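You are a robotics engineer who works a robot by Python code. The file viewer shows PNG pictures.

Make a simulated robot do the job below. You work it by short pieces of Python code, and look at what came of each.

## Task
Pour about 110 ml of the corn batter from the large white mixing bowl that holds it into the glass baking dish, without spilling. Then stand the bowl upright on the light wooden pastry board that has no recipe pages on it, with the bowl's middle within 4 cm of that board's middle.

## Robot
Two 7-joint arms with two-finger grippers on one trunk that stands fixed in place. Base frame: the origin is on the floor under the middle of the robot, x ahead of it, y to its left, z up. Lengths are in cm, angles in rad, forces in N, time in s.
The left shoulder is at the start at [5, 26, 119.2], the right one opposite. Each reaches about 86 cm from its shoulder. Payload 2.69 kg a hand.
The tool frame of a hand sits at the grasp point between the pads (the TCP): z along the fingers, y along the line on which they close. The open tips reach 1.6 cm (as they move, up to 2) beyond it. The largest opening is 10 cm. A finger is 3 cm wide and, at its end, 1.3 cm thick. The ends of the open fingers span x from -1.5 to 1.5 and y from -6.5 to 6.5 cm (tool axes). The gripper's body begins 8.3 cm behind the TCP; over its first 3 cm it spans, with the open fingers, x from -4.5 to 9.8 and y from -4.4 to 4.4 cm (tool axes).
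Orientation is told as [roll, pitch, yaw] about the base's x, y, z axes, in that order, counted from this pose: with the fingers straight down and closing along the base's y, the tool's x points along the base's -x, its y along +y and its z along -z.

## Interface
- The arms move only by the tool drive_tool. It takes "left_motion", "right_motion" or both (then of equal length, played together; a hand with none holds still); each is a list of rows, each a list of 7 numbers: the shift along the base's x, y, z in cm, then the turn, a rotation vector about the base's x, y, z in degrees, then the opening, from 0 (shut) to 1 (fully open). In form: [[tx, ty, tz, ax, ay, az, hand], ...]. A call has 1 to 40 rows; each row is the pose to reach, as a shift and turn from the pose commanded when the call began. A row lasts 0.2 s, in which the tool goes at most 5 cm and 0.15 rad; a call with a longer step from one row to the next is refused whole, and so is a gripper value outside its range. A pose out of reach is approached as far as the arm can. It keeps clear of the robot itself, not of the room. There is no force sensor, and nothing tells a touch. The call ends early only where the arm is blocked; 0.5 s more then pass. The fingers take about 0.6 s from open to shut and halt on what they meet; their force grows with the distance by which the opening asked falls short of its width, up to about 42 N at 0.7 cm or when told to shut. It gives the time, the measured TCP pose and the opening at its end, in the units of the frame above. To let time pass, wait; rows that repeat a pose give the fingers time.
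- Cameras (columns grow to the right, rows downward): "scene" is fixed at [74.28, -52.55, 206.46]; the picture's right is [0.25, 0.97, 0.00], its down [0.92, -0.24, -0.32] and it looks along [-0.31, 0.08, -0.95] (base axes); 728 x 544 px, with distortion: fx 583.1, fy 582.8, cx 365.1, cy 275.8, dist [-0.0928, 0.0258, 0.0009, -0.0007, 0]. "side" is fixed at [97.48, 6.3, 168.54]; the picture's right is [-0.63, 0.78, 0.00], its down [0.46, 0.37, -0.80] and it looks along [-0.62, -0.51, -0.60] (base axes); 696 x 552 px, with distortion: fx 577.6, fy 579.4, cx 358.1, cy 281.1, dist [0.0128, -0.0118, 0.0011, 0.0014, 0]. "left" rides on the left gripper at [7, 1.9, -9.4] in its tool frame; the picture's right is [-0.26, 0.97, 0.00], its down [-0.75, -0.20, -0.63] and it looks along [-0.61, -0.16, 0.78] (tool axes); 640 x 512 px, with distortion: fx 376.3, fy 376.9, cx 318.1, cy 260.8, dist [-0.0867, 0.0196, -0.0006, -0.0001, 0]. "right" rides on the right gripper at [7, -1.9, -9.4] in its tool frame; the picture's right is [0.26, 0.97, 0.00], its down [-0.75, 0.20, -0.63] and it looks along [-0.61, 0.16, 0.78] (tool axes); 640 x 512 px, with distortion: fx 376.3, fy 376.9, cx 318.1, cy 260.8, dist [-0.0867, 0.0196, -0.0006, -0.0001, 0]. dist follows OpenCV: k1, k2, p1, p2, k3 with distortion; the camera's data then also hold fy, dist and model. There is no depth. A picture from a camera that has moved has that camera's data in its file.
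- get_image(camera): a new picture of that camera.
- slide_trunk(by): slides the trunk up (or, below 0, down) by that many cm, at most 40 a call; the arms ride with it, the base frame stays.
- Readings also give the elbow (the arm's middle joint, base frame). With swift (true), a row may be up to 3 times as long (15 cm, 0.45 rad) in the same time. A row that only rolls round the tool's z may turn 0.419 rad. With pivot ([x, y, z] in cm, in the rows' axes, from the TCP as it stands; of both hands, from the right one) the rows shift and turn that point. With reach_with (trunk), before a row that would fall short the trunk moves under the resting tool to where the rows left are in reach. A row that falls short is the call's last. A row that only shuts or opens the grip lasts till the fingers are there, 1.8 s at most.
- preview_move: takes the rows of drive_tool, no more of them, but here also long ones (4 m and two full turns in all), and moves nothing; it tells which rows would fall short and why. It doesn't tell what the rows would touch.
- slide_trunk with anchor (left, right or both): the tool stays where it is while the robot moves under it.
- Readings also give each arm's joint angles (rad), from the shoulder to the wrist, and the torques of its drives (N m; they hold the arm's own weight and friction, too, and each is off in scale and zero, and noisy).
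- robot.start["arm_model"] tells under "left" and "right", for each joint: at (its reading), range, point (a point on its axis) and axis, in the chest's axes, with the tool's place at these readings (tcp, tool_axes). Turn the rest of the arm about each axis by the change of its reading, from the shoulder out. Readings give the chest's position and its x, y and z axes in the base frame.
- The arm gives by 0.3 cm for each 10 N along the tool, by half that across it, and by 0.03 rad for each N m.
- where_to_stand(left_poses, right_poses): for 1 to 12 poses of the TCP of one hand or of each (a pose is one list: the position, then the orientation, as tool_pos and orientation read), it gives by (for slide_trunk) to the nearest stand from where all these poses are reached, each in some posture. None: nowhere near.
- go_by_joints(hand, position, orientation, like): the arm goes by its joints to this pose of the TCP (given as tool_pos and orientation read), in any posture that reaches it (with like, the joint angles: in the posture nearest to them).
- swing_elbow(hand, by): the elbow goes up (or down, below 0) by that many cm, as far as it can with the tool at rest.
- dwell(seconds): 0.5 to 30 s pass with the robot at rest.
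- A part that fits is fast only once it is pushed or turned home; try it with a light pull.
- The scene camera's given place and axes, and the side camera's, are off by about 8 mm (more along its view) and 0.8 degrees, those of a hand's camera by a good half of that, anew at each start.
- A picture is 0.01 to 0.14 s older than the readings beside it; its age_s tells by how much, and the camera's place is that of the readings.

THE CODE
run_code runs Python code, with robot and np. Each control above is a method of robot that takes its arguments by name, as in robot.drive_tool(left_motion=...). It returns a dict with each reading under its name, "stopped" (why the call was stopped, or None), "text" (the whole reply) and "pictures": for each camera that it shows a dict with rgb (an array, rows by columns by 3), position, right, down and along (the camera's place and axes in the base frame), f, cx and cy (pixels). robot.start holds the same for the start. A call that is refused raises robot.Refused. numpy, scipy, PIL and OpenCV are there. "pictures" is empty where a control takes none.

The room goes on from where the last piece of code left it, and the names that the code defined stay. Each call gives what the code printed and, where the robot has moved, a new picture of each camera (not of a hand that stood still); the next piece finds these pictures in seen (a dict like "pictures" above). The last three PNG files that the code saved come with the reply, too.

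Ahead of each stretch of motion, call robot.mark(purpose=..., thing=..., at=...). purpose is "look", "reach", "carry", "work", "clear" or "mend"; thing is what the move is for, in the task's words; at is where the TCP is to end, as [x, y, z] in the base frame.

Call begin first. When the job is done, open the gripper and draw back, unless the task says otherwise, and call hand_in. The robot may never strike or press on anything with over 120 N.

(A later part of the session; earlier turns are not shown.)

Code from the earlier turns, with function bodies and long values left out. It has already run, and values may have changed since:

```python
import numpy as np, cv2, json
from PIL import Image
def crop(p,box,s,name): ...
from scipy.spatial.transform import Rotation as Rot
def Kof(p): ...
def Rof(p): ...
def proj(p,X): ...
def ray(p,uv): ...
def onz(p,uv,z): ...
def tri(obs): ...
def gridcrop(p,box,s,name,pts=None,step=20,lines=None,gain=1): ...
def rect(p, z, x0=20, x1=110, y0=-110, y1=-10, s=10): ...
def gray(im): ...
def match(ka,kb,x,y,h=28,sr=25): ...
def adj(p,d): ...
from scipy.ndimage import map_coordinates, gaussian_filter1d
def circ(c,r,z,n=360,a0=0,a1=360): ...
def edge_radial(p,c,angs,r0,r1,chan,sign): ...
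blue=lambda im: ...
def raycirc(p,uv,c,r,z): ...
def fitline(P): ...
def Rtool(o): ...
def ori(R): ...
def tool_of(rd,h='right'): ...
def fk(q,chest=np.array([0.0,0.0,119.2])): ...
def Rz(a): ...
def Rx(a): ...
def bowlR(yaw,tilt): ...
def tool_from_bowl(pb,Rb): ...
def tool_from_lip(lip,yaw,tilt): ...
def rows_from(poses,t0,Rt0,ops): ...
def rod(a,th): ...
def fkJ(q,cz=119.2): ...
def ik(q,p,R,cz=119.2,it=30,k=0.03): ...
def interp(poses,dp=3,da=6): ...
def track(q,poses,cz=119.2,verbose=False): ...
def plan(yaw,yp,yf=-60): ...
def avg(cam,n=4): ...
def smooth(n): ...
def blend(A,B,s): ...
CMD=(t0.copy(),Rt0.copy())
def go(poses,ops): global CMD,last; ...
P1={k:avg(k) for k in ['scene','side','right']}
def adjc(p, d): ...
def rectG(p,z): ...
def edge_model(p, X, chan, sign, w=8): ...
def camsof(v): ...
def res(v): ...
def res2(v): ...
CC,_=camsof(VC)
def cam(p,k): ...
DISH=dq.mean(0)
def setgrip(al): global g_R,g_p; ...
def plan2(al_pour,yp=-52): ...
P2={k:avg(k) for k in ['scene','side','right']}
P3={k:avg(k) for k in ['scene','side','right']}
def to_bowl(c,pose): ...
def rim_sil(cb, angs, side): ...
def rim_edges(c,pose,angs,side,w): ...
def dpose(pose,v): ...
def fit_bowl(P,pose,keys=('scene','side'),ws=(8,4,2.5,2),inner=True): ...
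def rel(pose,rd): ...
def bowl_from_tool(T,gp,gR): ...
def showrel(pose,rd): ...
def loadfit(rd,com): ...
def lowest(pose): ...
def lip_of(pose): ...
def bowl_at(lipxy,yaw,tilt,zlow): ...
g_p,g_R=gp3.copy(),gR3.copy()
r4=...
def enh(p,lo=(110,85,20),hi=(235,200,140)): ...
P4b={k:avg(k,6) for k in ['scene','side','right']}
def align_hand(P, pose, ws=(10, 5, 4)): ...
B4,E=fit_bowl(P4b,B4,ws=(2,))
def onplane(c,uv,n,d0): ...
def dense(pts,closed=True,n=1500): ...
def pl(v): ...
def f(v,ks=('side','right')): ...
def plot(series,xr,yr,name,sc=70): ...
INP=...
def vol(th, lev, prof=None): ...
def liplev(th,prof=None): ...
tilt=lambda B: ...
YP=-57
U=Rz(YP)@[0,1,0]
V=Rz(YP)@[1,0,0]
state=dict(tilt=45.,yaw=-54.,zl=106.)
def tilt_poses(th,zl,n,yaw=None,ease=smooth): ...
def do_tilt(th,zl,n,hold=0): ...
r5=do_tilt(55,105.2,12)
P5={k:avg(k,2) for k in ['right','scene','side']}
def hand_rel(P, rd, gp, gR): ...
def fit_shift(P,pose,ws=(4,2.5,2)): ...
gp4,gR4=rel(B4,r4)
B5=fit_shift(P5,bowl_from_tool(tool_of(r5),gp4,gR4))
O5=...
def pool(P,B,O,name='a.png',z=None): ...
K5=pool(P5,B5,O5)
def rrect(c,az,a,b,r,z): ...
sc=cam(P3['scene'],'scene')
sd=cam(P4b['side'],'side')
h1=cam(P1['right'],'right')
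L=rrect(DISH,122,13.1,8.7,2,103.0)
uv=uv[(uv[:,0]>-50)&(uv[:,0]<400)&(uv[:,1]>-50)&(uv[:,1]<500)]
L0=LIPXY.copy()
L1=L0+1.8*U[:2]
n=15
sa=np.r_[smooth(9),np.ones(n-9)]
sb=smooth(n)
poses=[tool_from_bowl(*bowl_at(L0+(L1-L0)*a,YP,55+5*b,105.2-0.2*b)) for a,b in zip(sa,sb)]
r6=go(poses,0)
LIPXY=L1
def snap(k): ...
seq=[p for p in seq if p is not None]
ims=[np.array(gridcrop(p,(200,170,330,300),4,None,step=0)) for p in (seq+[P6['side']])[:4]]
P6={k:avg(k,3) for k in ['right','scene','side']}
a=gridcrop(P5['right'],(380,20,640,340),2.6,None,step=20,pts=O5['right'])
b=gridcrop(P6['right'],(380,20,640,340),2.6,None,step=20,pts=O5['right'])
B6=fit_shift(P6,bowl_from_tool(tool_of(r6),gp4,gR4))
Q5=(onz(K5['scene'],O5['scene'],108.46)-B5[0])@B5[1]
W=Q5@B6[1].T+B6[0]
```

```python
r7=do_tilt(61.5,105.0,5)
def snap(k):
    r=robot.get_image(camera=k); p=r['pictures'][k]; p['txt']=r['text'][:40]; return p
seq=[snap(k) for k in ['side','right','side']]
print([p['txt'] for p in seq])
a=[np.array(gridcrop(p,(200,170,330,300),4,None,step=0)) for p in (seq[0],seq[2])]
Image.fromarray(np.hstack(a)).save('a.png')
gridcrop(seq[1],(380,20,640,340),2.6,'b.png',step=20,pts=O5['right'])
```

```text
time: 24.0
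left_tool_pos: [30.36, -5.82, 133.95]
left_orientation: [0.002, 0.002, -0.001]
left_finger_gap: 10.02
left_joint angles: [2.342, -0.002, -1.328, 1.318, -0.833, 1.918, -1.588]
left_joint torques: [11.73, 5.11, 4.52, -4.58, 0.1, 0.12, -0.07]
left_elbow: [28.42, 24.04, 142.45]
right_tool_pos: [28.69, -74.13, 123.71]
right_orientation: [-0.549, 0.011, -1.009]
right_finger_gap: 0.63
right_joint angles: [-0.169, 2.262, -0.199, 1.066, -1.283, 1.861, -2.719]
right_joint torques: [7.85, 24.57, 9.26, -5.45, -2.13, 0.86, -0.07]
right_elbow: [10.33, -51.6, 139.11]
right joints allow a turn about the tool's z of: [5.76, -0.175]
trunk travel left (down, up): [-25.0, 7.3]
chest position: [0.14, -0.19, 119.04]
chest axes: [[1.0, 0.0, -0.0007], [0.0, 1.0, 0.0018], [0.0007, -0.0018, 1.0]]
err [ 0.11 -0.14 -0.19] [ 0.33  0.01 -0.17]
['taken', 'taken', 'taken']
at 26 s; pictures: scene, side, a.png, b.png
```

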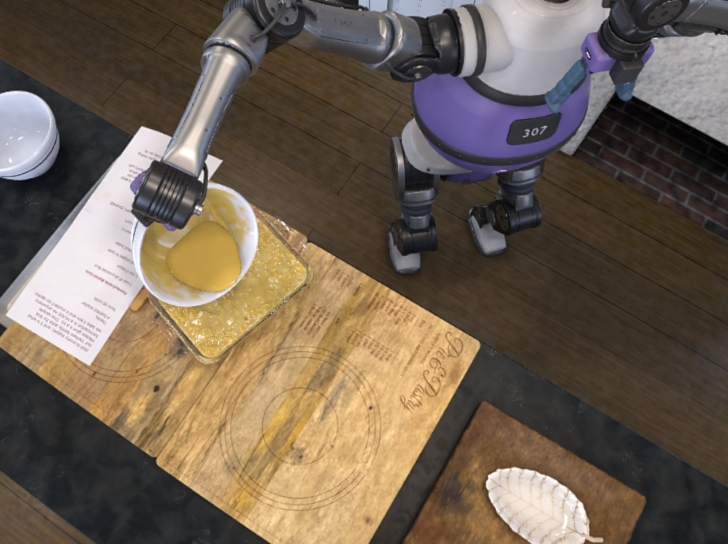

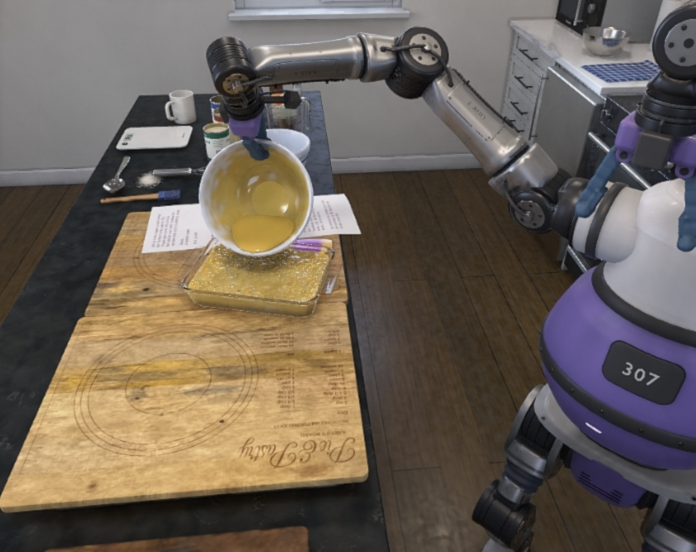

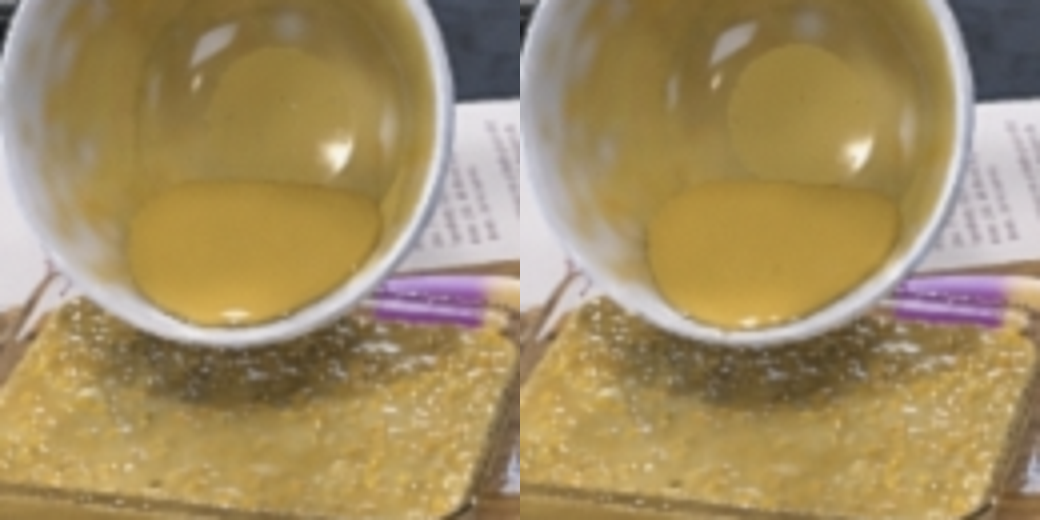

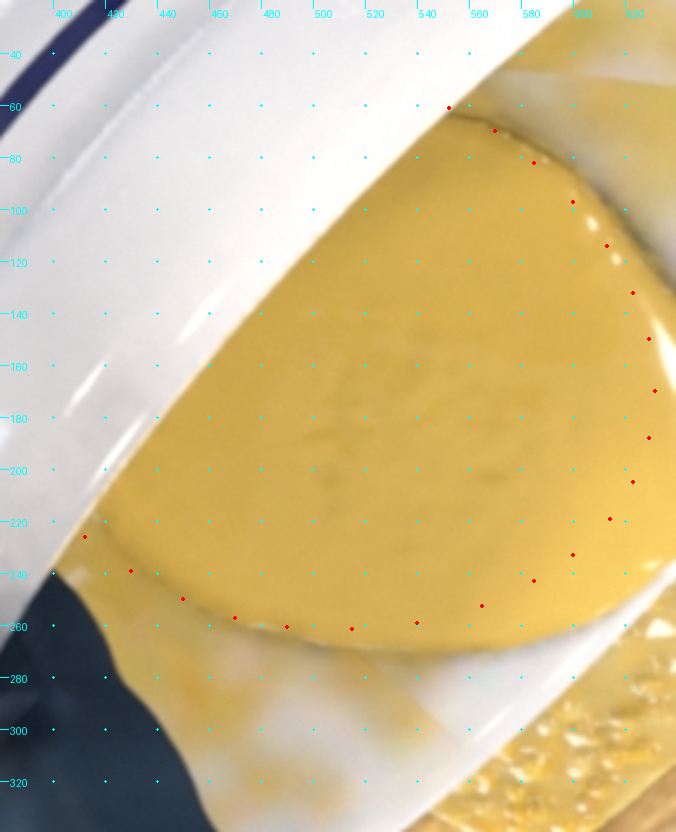

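```python
P7={k:avg(k,3) for k in ['right','scene','side']}
B7=fit_shift(P7,bowl_from_tool(tool_of(r7),gp4,gR4)); print(lip_of(B7),lowest(B7))
gridcrop(enh(P7['scene']),(135,185,265,315),8,'a.png',step=10)
gridcrop(enh(P7['side']),(215,195,310,275),11,'b.png',step=10)
gridcrop(P7['right'],(380,20,640,340),3.5,'c.png',step=20)
```

```text
shift fit [ 25.47 -75.58 110.69] tilt 61.26 mad 0.034 133
[ 38.81536865 -66.66623644 107.42665822] 104.98785826618871
at 27 s; pictures: a.png, b.png, c.png
```

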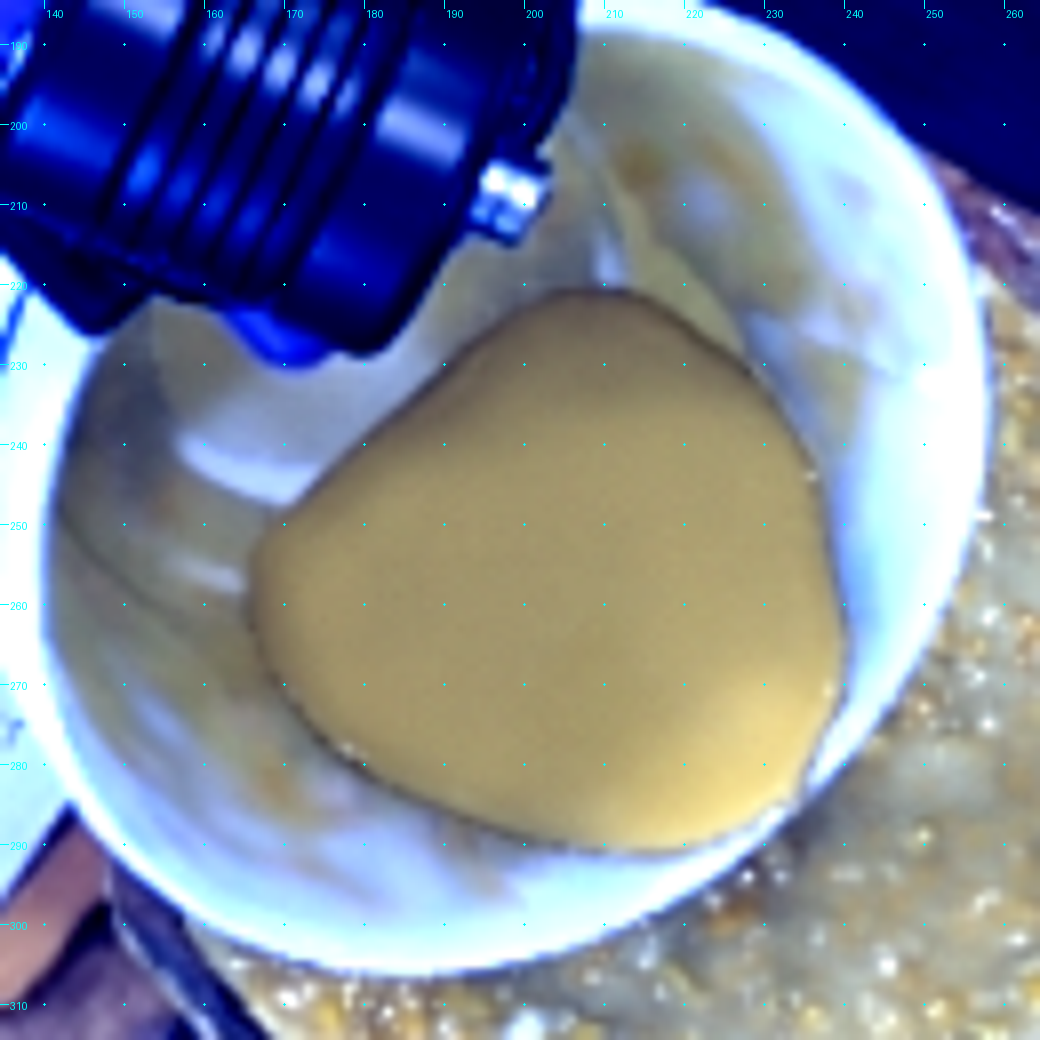

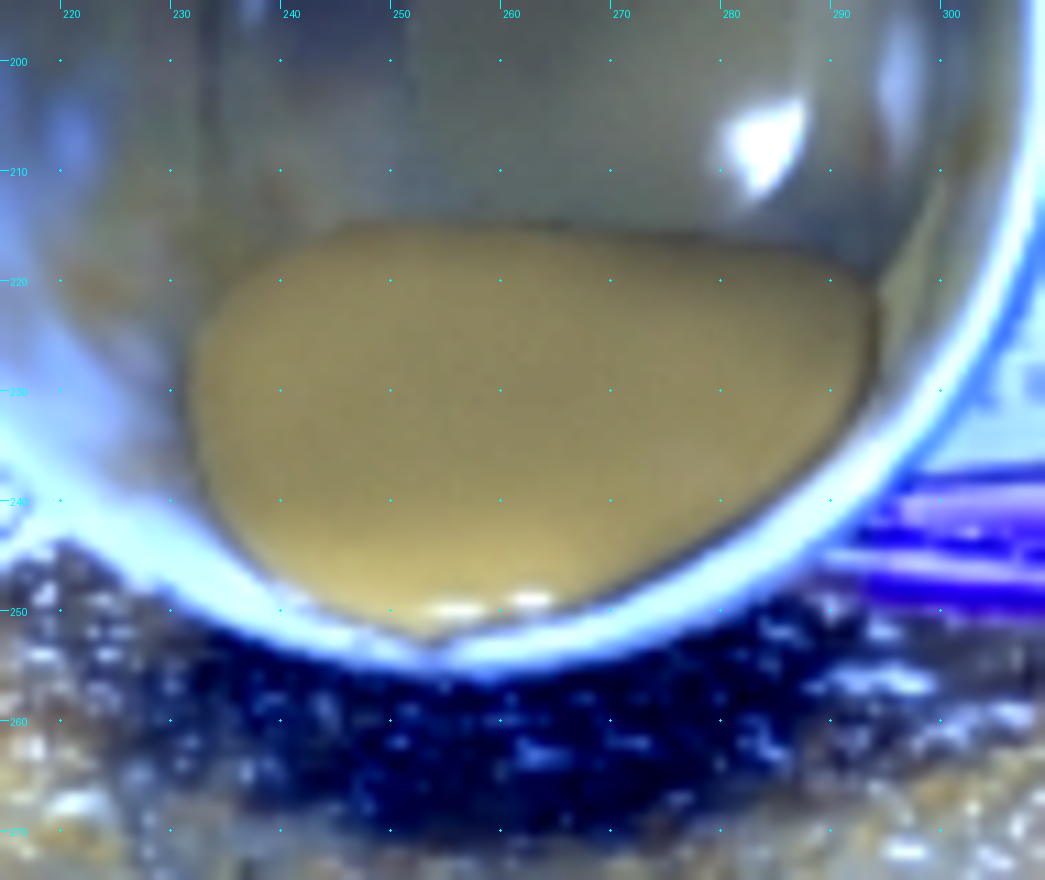

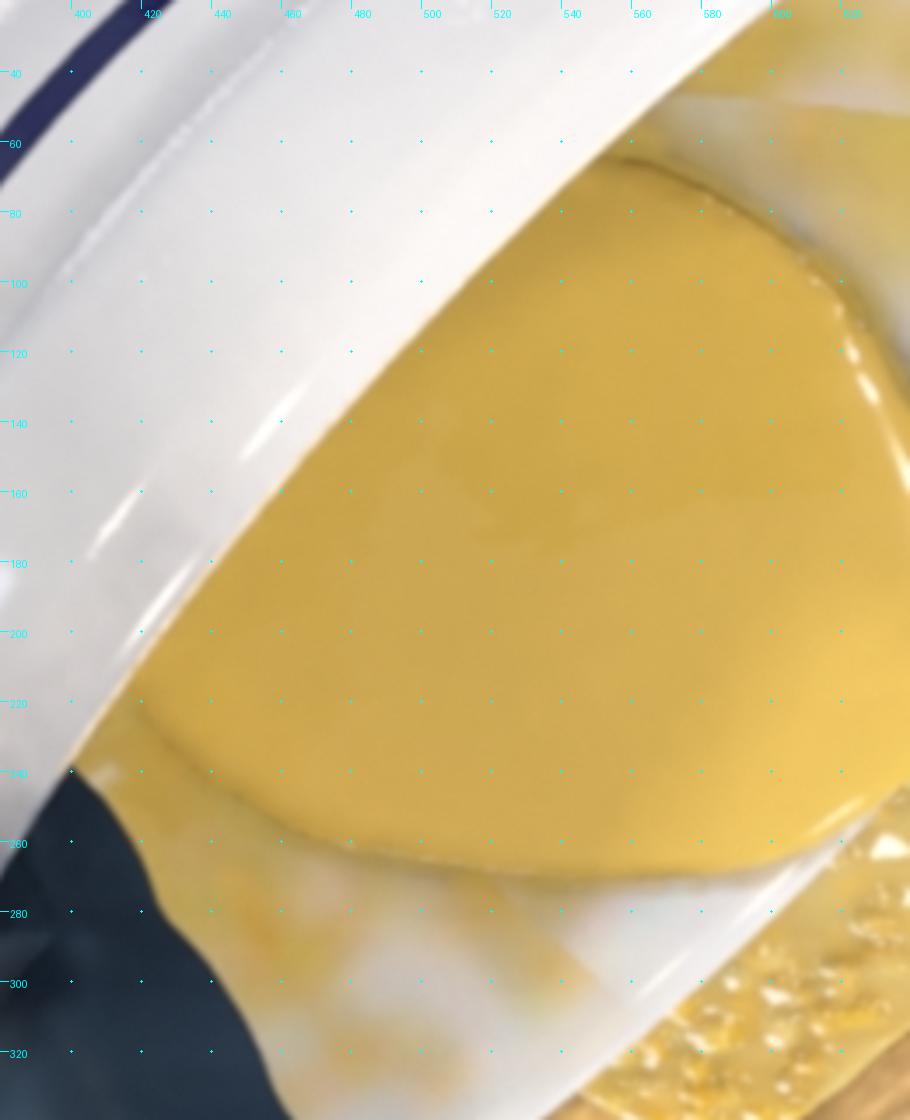

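```python
O7={'scene':np.array([(165.3,258),(166.5,252),(171,247),(180,239),(190,230),(197,224),(203,221.2),(210,220.6),(216,222.5),(222,226),(228,231),(233,237.5),(237,246),(238.5,255),(240.2,264),(240,272),(214,291),(205,290.3),(196,288),(187,284.7),(178,279.5),(171,273),(166.7,266)]),
'side':np.array([(231.5,230),(233,223),(238,218),(245,215),(255,214.6),(265,215),(275,215.5),(285,216.5),(291,218.5),(294.2,223),(293.5,229),(290,235),(283,241),(275,246),(232.3,237),(235,243),(240,248)]),
'right':np.array([(550,64),(565,66.5),(580,73),(595,82),(610,93),(622,106),(632,122),(639,135),(600,266),(580,270),(560,270),(540,270),(515,268),(490,264.5),(470,260),(450,250),(432,236),(418,221)])}
K7=pool(P7,B7,O7)
q=avg('right',3); print(np.abs(q['rgb'].astype(float)-P7['right']['rgb'])[50:280,400:640].mean())
gridcrop(q,(380,20,640,340),2.6,'b.png',step=20,pts=O7['right'])
gridcrop(avg('side',3),(215,195,310,285),9,'c.png',step=10,pts=O7['side'])
```

```text
hand corr [ 0.1   0.04  0.08 -0.04 -0.47 -1.26] 0.17 58
scene level [108.13] V 171.7 rms 0.11
side level [108.19] V 180.3 rms 0.11
right level [108.1] V 167.4 rms 0.17
all level 108.15 V 174.6 above lip 0.54
sloped 108.08 [1.3 0.1] V 165.1
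area 135.3 len 13.33 wid 12.61
2.318792270531401
at 27 s; pictures: a.png, b.png, c.png
```

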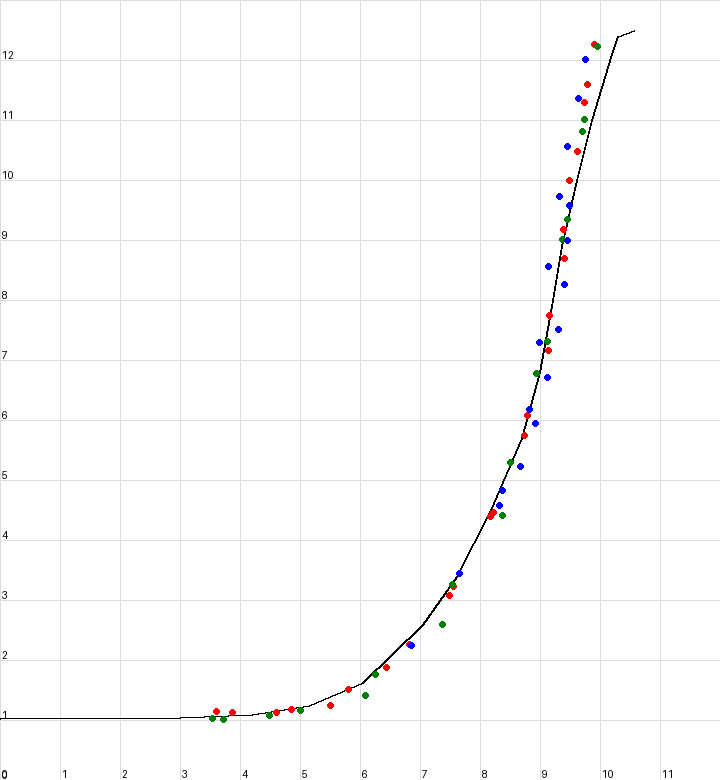

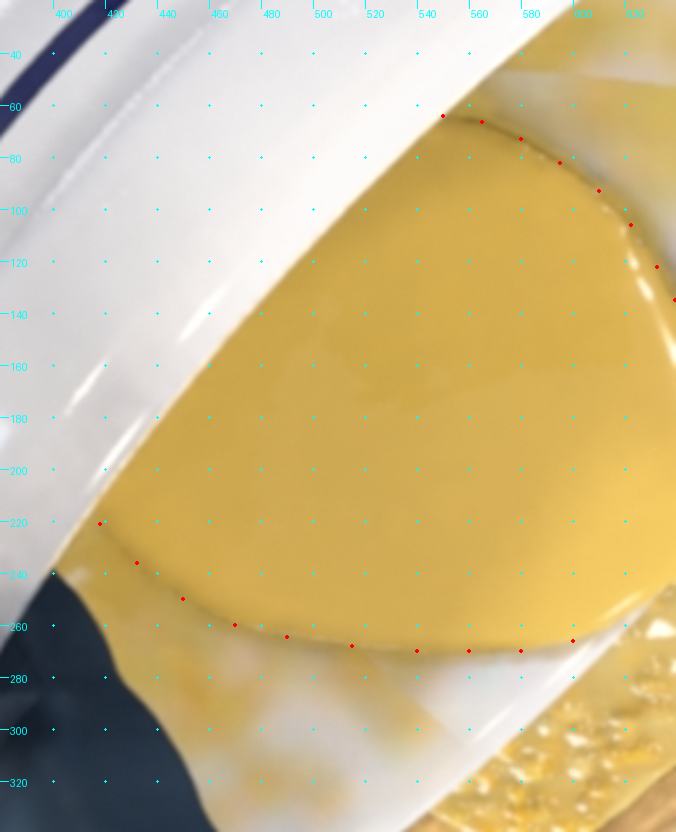

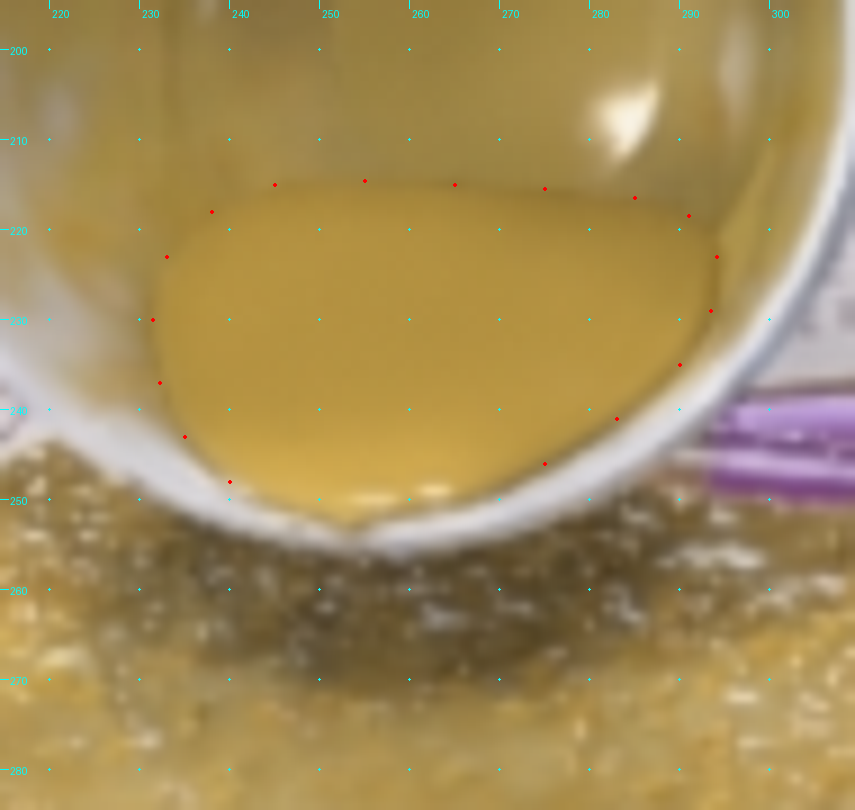

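```python
import time
def outline(B,lev,n=90):
    # plane at height lev over the base centre, cut with the inner wall; world points and outward normals
    th=np.radians(tilt(B)); nz=B[1][:,2]; u=np.r_[nz[:2],0]; u/=np.linalg.norm(u); w=np.cross(u,[0,0,1.])
    s=np.linspace(-3,20,2300); h=s*np.sin(th)+lev*np.cos(th); y=s*np.cos(th)-lev*np.sin(th)
    r=np.interp(h,INP[:,0],INP[:,1],left=-1,right=-1); ok=(r>np.abs(y))
    s=s[ok]; x=np.sqrt(r[ok]**2-y[ok]**2); 
    Q=np.r_[np.c_[s,-x][::-1],np.c_[s,x]]; L=np.r_[0,np.cumsum(np.linalg.norm(np.diff(Q,axis=0),axis=1))]
    t=np.linspace(0.14,0.86,n)*L[-1]; Q=np.c_[np.interp(t,L,Q[:,0]),np.interp(t,L,Q[:,1])]
    return B[0]+[0,0,lev]+Q[:,:1]*u+Q[:,1:]*w
VS=np.arange(30,222,3.)
def prep(c,B):
    th=tilt(B); ls=np.linspace(-6,2.5,86); vs=[vol(th,l) for l in ls]; out=[]
    for v_ in VS:
        uv=proj(c,outline(B,np.interp(v_,vs,ls))); T=np.gradient(uv,axis=0); N=np.c_[T[:,1],-T[:,0]]; N/=np.linalg.norm(N,axis=1,keepdims=True)
        N*=np.sign(((uv-uv.mean(0))*N).sum(1).mean()); out.append((uv-0.9*N,uv+0.9*N))
    return np.array(out)
def readV(rgb,G_):
    im=rgb.astype(np.float32); ch=(im[...,0]-im[...,2])/(im[...,0]+im[...,2]+1)+2*(im[...,0]-im[...,1])/(im[...,0]+im[...,1]+1)
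    val=map_coordinates(ch,[G_[...,1],G_[...,0]],order=1); sc=np.clip(val[:,0]-val[:,1],-.1,.15).mean(1)
    sc=gaussian_filter1d(sc,1.0); i=sc.argmax(); return VS[i],sc[i],sc
for nm,P,B in [('44',P4b,B4),('55',P5,B5),('61',P7,B7)]:
    for k in ('side','scene'):
        G_=prep(cam(P[k],k),B); t_=time.time(); v_,s_,sc=readV(P[k]['rgb'],G_); print(nm,k,v_,round(s_,3),round(time.time()-t_,3),(sc[::6]*1000).round())
G7=prep(cam(P7['side'],'side'),B7)
print([readV(p['rgb'],G7)[:2] for p in (seq[0],seq[2],snap('side'),snap('side'))])
for B,r in [(B4,r4),(B5,r5),(B6,r6),(B7,r7)]: print(B[0]-bowl_from_tool(tool_of(r),gp4,gR4)[0])
for th in (66,67,67.5,68): print(th,[round(vol(th,liplev(th)+h)) for h in (0,.1,.2,.3,.4,.5,.6)])
im=P7['side']['rgb'].astype(np.float32); ch=(im[...,0]-im[...,2])/(im[...,0]+im[...,2]+1)+2*(im[...,0]-im[...,1])/(im[...,0]+im[...,1]+1)
q=dict(P7['side']); q['rgb']=np.repeat(np.clip((ch-.3)*500,0,255)[...,None],3,2).astype(np.uint8)
c=cam(P7['side'],'side'); gridcrop(q,(215,195,310,275),10,'a.png',step=0,lines=[G7[47].mean(0),G7[15].mean(0)])
```

```text
44 side 195.0 0.082 0.024 [32. 31. 30. 28. 26. 27. 35. 49. 70. 82. 73.]
44 scene 189.0 0.086 0.005 [-1.  1. -1. -0.  4.  7.  3. 15. 64. 86. 66.]
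55 side 186.0 0.103 0.003 [  9.  20.  23.  22.  29.  35.  51.  76.  98. 102.  86.]
55 scene 180.0 0.121 0.004 [  1.  -1.   0.  -1.   5.   3.   4.  63. 118. 105.  71.]
61 side 192.0 0.102 0.005 [  3.   6.   8.  10.  24.  26.  37.  60.  90. 102.  85.]
61 scene 189.0 0.121 0.004 [ -2.  -1.  -2.  -2.   4.  14.  31.  52. 101. 119.  87.]
[(np.float64(195.0), np.float32(0.10015861)), (np.float64(192.0), np.float32(0.10473981)), (np.float64(189.0), np.float32(0.10025127)), (np.float64(192.0), np.float32(0.098745726))]
[0. 0. 0.]
[0.05776313 0.07032846 0.02127126]
[-0.02219618  0.12484632  0.15662814]
[-0.04888998  0.15878939  0.21961119]
66 [51, 59, 69, 79, 89, 100, 112]
67 [41, 49, 58, 68, 77, 88, 99]
67.5 [37, 45, 53, 62, 72, 82, 93]
68 [33, 40, 49, 57, 67, 77, 87]
at 27 s; pictures: a.png
```

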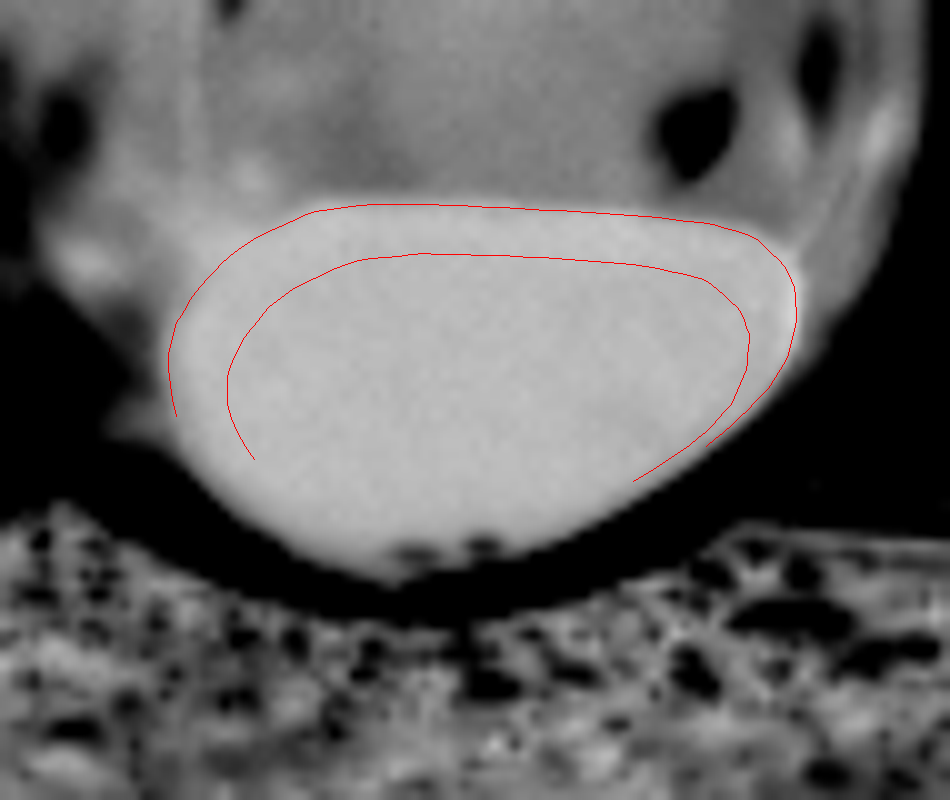

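```python
Bcmd7=bowl_from_tool(CMD,g_p,g_R)
def expect(th,zl):
    Bn=bowl_at(LIPXY,YP,th,zl); dR_=B7[1]@Bcmd7[1].T
    return Bn[0]+(B7[0]-Bcmd7[0]),dR_@Bn[1]
Bx=expect(67.8,105.0); print(tilt(Bx),lip_of(Bx))
Gx=prep(cam(P7['side'],'side'),Bx)
back=[tool_from_bowl(*bowl_at(LIPXY,YP,67.8+(55-67.8)*s_,105.0+0.3*s_)) for s_ in (0.14,0.33,0.52,0.68,0.81,0.91,0.97,1.0)]
r8=do_tilt(67.8,105.0,9)
frames=[];vs=[];why='timeout'
for i in range(16):
    p=snap('side'); v_,s_,sc=readV(p['rgb'],Gx); frames.append(p); vs.append(v_)
    rate=0 if i==0 else (vs[-2]-vs[-1] if i==1 else min(vs[-2]-vs[-1]+2,(vs[-3]-vs[-1])/2))
    if v_-1.3*max(rate,0)<=87: why='reached'; break
    if i>=4 and vs[-5]-v_<4: why='stalled'; break
if why=='reached':
    r9=go(back,0); state.update(tilt=55.,zl=105.3)
print(why,vs)
ims=[np.array(gridcrop(p,(205,200,315,305),3,None,step=0,lines=[Gx[int(np.argmin(abs(VS-v_)))].mean(0)])) for p,v_ in zip(frames,vs)]
while len(ims)%4: ims.append(ims[0]*0)
Image.fromarray(np.vstack([np.hstack(ims[i:i+4]) for i in range(0,len(ims),4)])).save('a.png')
```

```text
67.55615355351738 [ 38.82845406 -66.67255668 106.57703137]
time: 28.7
left_tool_pos: [30.39, -5.83, 133.94]
left_orientation: [0.002, 0.002, -0.001]
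left_finger_gap: 10.02
left_joint angles: [2.342, -0.002, -1.328, 1.318, -0.833, 1.918, -1.588]
left_joint torques: [11.81, 5.24, 4.35, -4.22, 0.12, 0.11, -0.07]
left_elbow: [28.42, 24.04, 142.45]
right_tool_pos: [30.31, -73.0, 124.23]
right_orientation: [-0.659, 0.011, -1.012]
right_finger_gap: 0.63
right_joint angles: [-0.279, 2.316, -0.168, 1.059, -1.29, 1.876, -2.697]
right_joint torques: [9.19, 23.08, 7.79, -6.03, -2.72, 1.15, -0.19]
right_elbow: [12.76, -50.43, 139.64]
right joints allow a turn about the tool's z of: [5.76, -0.175]
trunk travel left (down, up): [-25.0, 7.3]
chest position: [0.16, -0.19, 119.04]
chest axes: [[1.0, -0.0001, -0.0009], [0.0001, 1.0, 0.0018], [0.0009, -0.0018, 1.0]]
err [ 0.15 -0.04 -0.08] [ 0.39  0.05 -0.31]
timeout [np.float64(207.0), np.float64(198.0), np.float64(189.0), np.float64(180.0), np.float64(177.0), np.float64(174.0), np.float64(177.0), np.float64(171.0), np.float64(168.0), np.float64(165.0), np.float64(159.0), np.float64(153.0), np.float64(150.0), np.float64(147.0), np.float64(147.0), np.float64(144.0)]
at 38 s; pictures: scene, right, side, a.png
```

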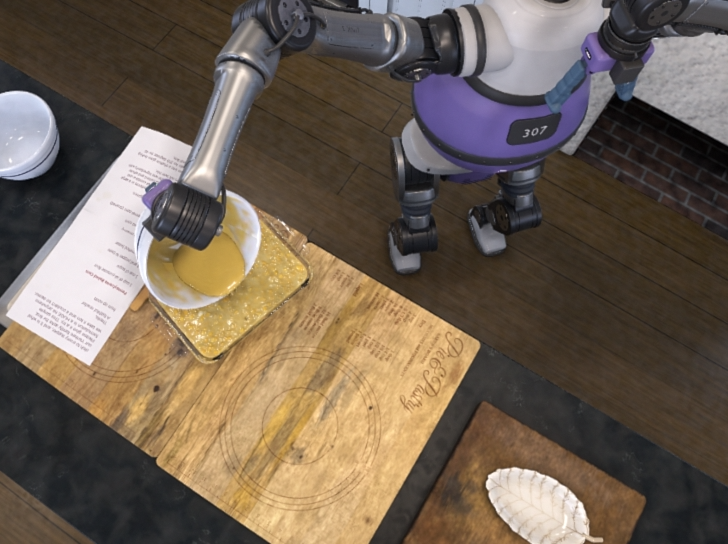

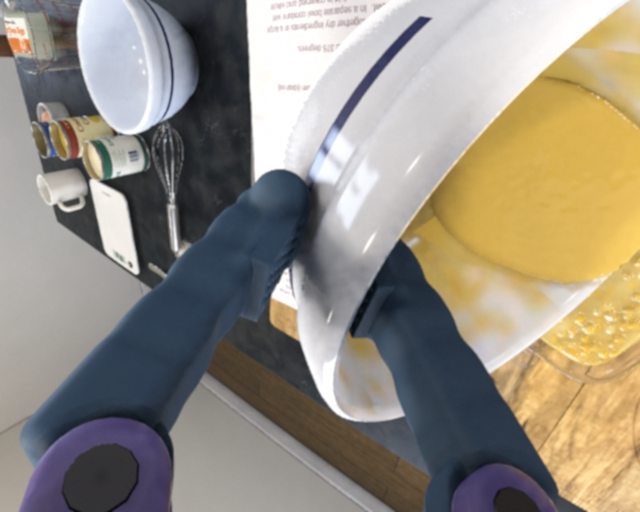

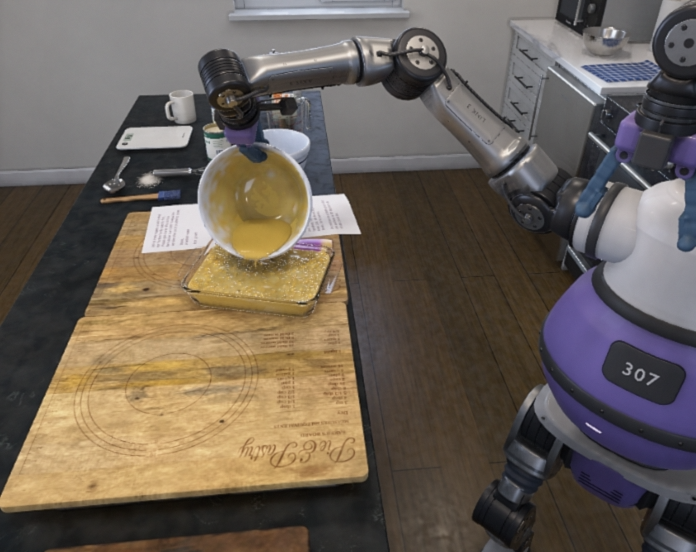

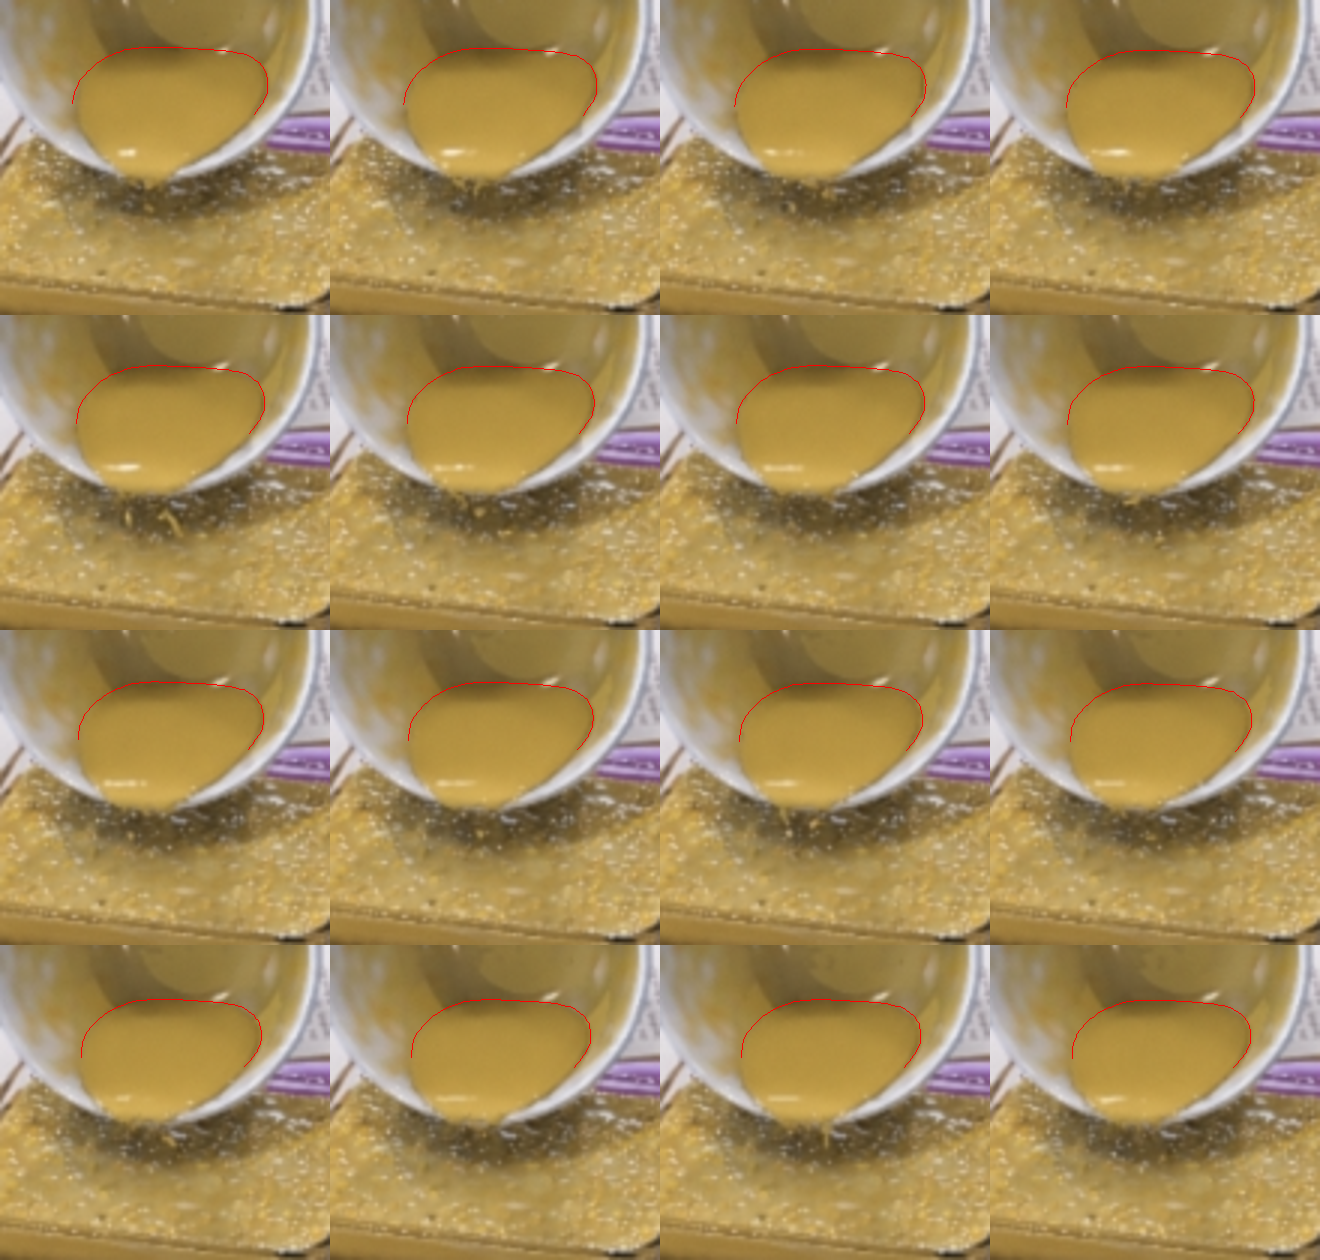

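```python
P8={k:seen[k] for k in ['scene','side','right']}
B8=fit_shift(P8,bowl_from_tool(tool_of(r8),gp4,gR4)); print(lip_of(B8),lowest(B8),B8[0]-Bx[0])
print(readV(P8['side']['rgb'],Gx)[:2])
gridcrop(enh(P8['scene']),(135,190,325,375),6,'a.png',step=10)
gridcrop(enh(P8['side']),(215,200,310,285),11,'b.png',step=10)
gridcrop(P8['right'],(380,20,640,340),3.5,'c.png',step=20)
```

```text
shift fit [ 25.87 -75.29 111.56] tilt 67.56 mad 0.034 118
[ 38.8623144  -66.66345126 106.55100269] 104.96369188146072 [ 0.00953298  0.04562628 -0.02606771]
(np.float64(144.0), np.float32(0.097739376))
at 38 s; pictures: a.png, b.png, c.png
```

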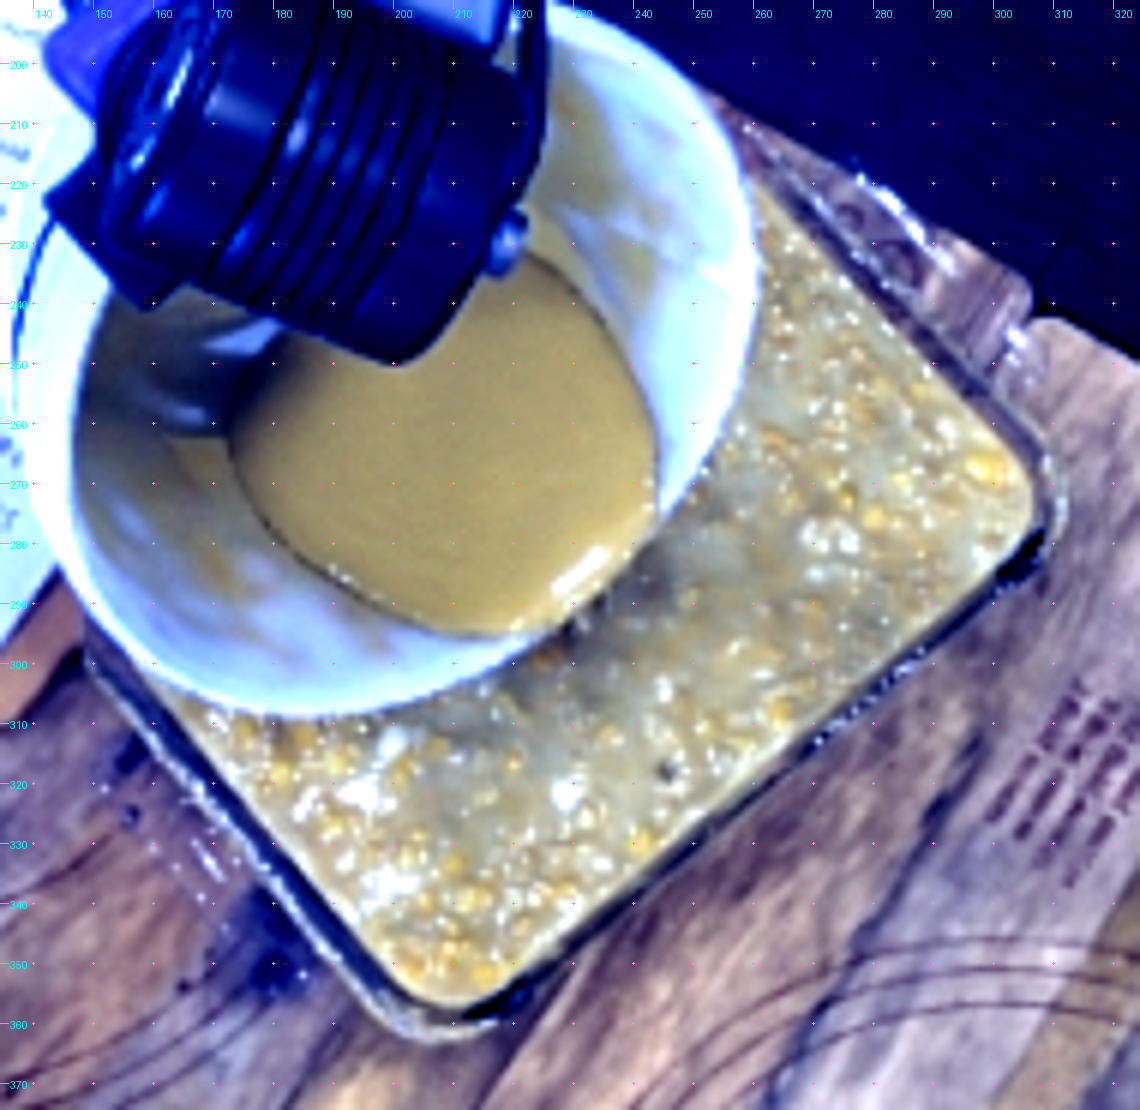

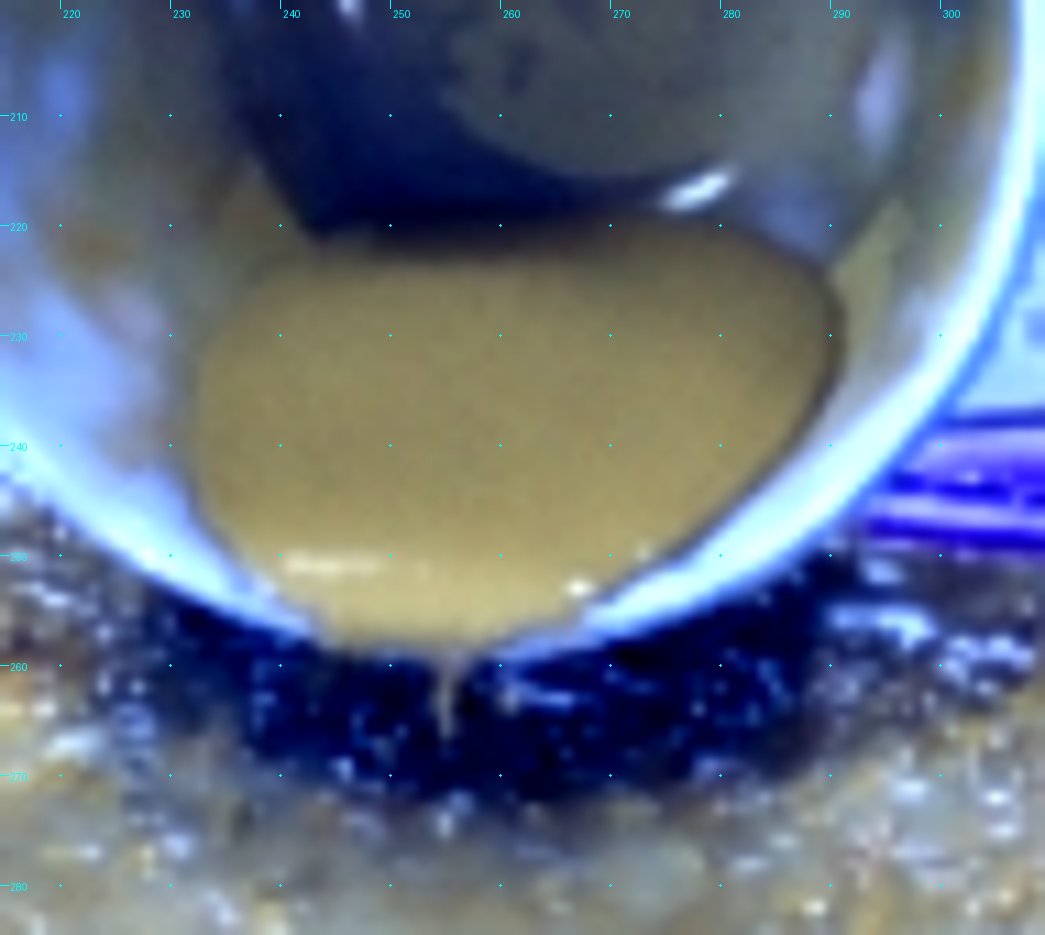

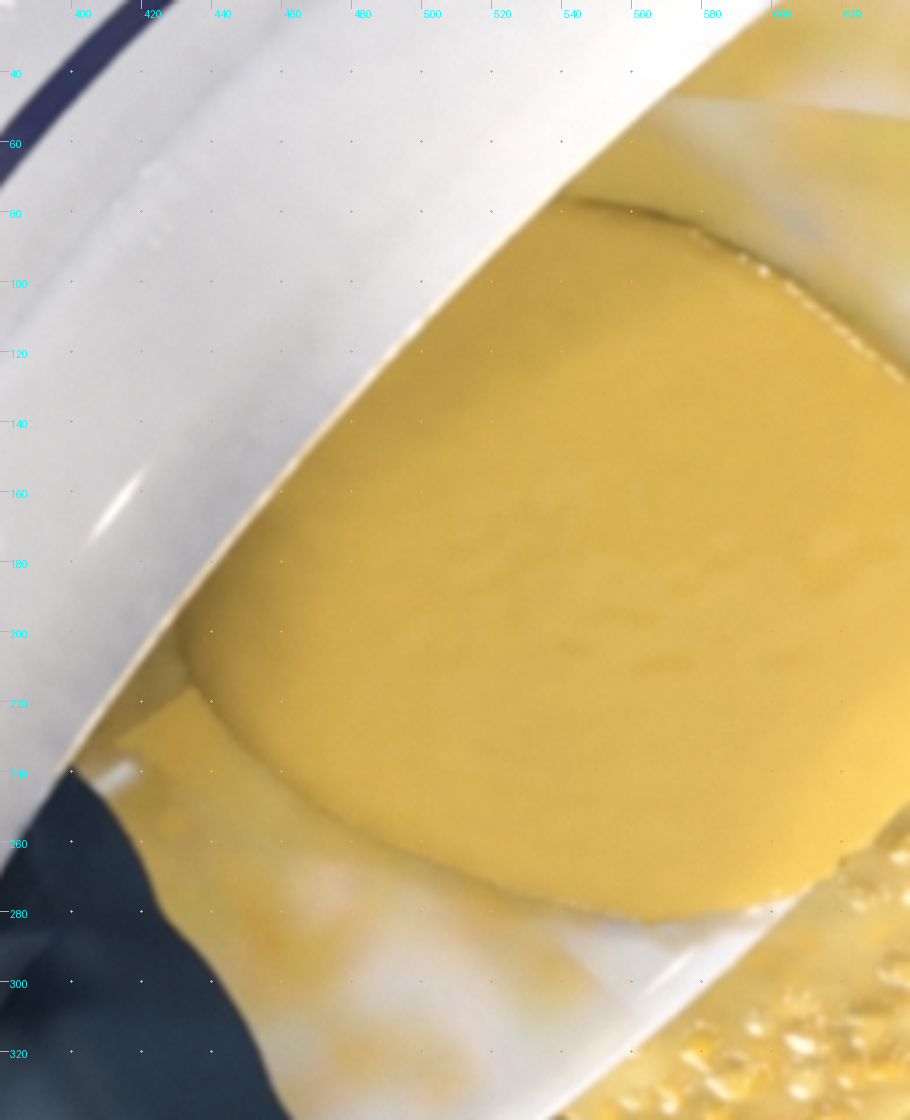

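```python
O8={'scene':np.array([(172.5,262),(173,268),(176,274.5),(181,281),(188,286.3),(196,291),(205,294.2),(213,295.3),(223,231.5),(229,236),(235,243),(239.5,251),(243,260),(244,268),(174,255)]),
'side':np.array([(232.2,238),(233,231),(237,225),(243,221.5),(255,220),(266,219.7),(276,219.7),(283,221.3),(288.5,224.5),(291.3,230),(290,236),(285,242),(278,248),(233,245),(236,250.5)]),
'right':np.array([(543,77),(560,79),(578,84),(595,93),(610,103),(625,116),(638,127),(595,280),(578,282),(562,283),(545,279.5),(520,273),(495,263),(472,251),(452,235),(437,218),(430,200)])}
Osc=O8.pop('scene'); O8['scene']=Osc
try: K8=pool(P8,B8,O8,z=107.5)
except Exception as e: print(e)
```

```text
hand corr [ 0.11  0.14 -0.06 -0.02 -0.78 -1.62] 0.25 56
scene level [107.71] V 132.3 rms 0.16
side level [107.64] V 124.4 rms 0.16
right level [107.67] V 128.0 rms 0.17
all level 107.66 V 127.1 above lip 0.9
sloped 107.65 [0.6 0.1] V 125.0
area 26.1 len 11.43 wid 11.84
at 38 s; pictures: a.png
```

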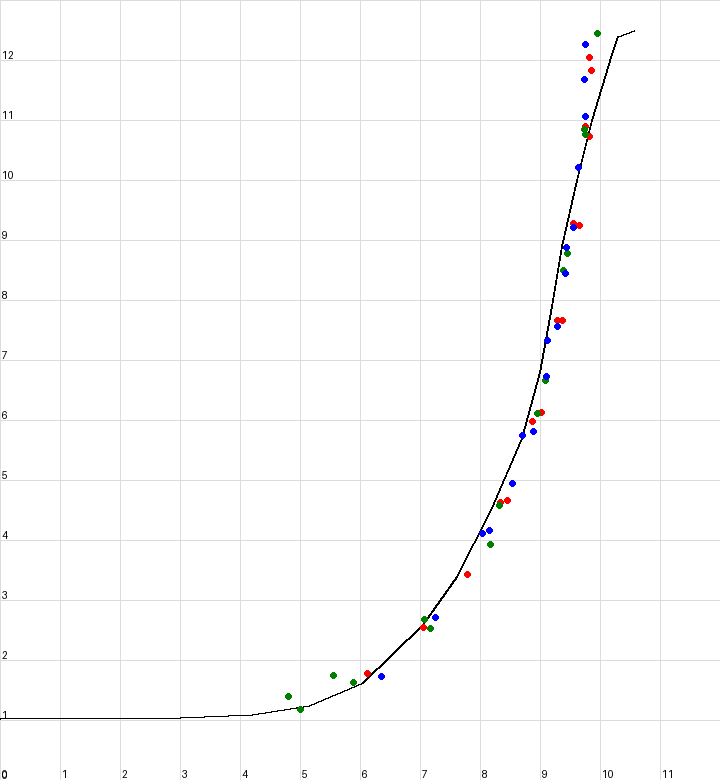

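```python
def rimv(rgb):
    b=rgb[330:385,516:525,2].astype(float).mean(1); g=-gaussian_filter1d(b,1.2,order=1); i=g.argmax(); return 330+(np.arange(i-2,i+3)*g[i-2:i+3]).sum()/g[i-2:i+3].sum()
vref=rimv(P8['right']['rgb']); kslip=(rimv(P2['right']['rgb'])-rimv(P3['right']['rgb']))/3.0
TH=72.0
def slipped(B,a):
    piv=B[0]+B[1]@[0.5,-9.3,8.4]; Rr_=Rot.from_rotvec(V*np.radians(a)).as_matrix(); return piv+Rr_@(B[0]-piv),Rr_@B[1]
Bx=expect(TH,105.0); csd=cam(P7['side'],'side'); Gs={a:prep(csd,slipped(Bx,a)) for a in (0,.5,1,1.5,2,3)}
def back_from(th): return [tool_from_bowl(*bowl_at(LIPXY,YP,th+(55-th)*s_,105.0+0.3*s_)) for s_ in (0.10,0.26,0.43,0.59,0.73,0.84,0.92,0.98,1.0)]
back=back_from(TH)
r9=do_tilt(TH,105.0,10)
ph=snap('right'); slip=(rimv(ph['rgb'])-vref)/kslip; Gx=Gs[min(Gs,key=lambda a:abs(a-slip))]
frames=[];vs=[];why='timeout'
for i in range(14):
    p=snap('side'); v_,s_,sc=readV(p['rgb'],Gx); frames.append(p); vs.append(float(v_))
    rate=3 if i<2 else (vs[-3]-vs[-1])/2
    if v_-1.3*max(rate,0)<=86: why='reached'; break
    if i>=6 and vs[-7]-v_<3: why='stalled'; break
if why=='reached':
    r10=go(back,0); state.update(tilt=55.,zl=105.3)
print(why,vs,'slip',slip,kslip,[rimv(P['right']['rgb']) for P in (P3,P4b,P5,P7,P8)])
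ims=[np.array(gridcrop(p,(205,200,315,305),3,None,step=0,lines=[Gx[int(np.argmin(abs(VS-v_)))].mean(0)])) for p,v_ in zip(frames,vs)]
while len(ims)%4: ims.append(ims[0]*0)
Image.fromarray(np.vstack([np.hstack(ims[i:i+4]) for i in range(0,len(ims),4)])).save('a.png')
```

```text
time: 41.4
left_tool_pos: [30.38, -5.81, 133.94]
left_orientation: [0.002, 0.002, -0.001]
left_finger_gap: 10.02
left_joint angles: [2.342, -0.002, -1.328, 1.318, -0.833, 1.918, -1.588]
left_joint torques: [11.8, 5.56, 4.38, -4.33, 0.06, 0.12, -0.1]
left_elbow: [28.42, 24.04, 142.45]
right_tool_pos: [31.29, -72.27, 124.65]
right_orientation: [-0.733, 0.01, -1.004]
right_finger_gap: 0.63
right_joint angles: [-0.346, 2.353, -0.152, 1.059, -1.295, 1.887, -2.683]
right_joint torques: [9.42, 21.52, 7.12, -6.11, -2.88, 1.22, -0.14]
right_elbow: [14.79, -49.59, 140.05]
right joints allow a turn about the tool's z of: [5.76, -0.349]
trunk travel left (down, up): [-25.0, 7.3]
chest position: [0.15, -0.18, 119.04]
chest axes: [[1.0, 0.0, -0.0008], [0.0, 1.0, 0.0017], [0.0008, -0.0017, 1.0]]
err [ 0.02 -0.03  0.18] [0.36 0.08 0.17]
timeout [132.0, 132.0, 129.0, 129.0, 126.0, 126.0, 126.0, 123.0, 120.0, 108.0, 105.0, 105.0, 105.0, 105.0] slip 1.9153698729527582 5.6135073376069045 [np.float64(346.08907480983083), np.float64(347.9809020473863), np.float64(349.1044332485987), np.float64(350.0549552819064), np.float64(352.05133765590995)]
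at 50 s; pictures: scene, right, side, a.png
```

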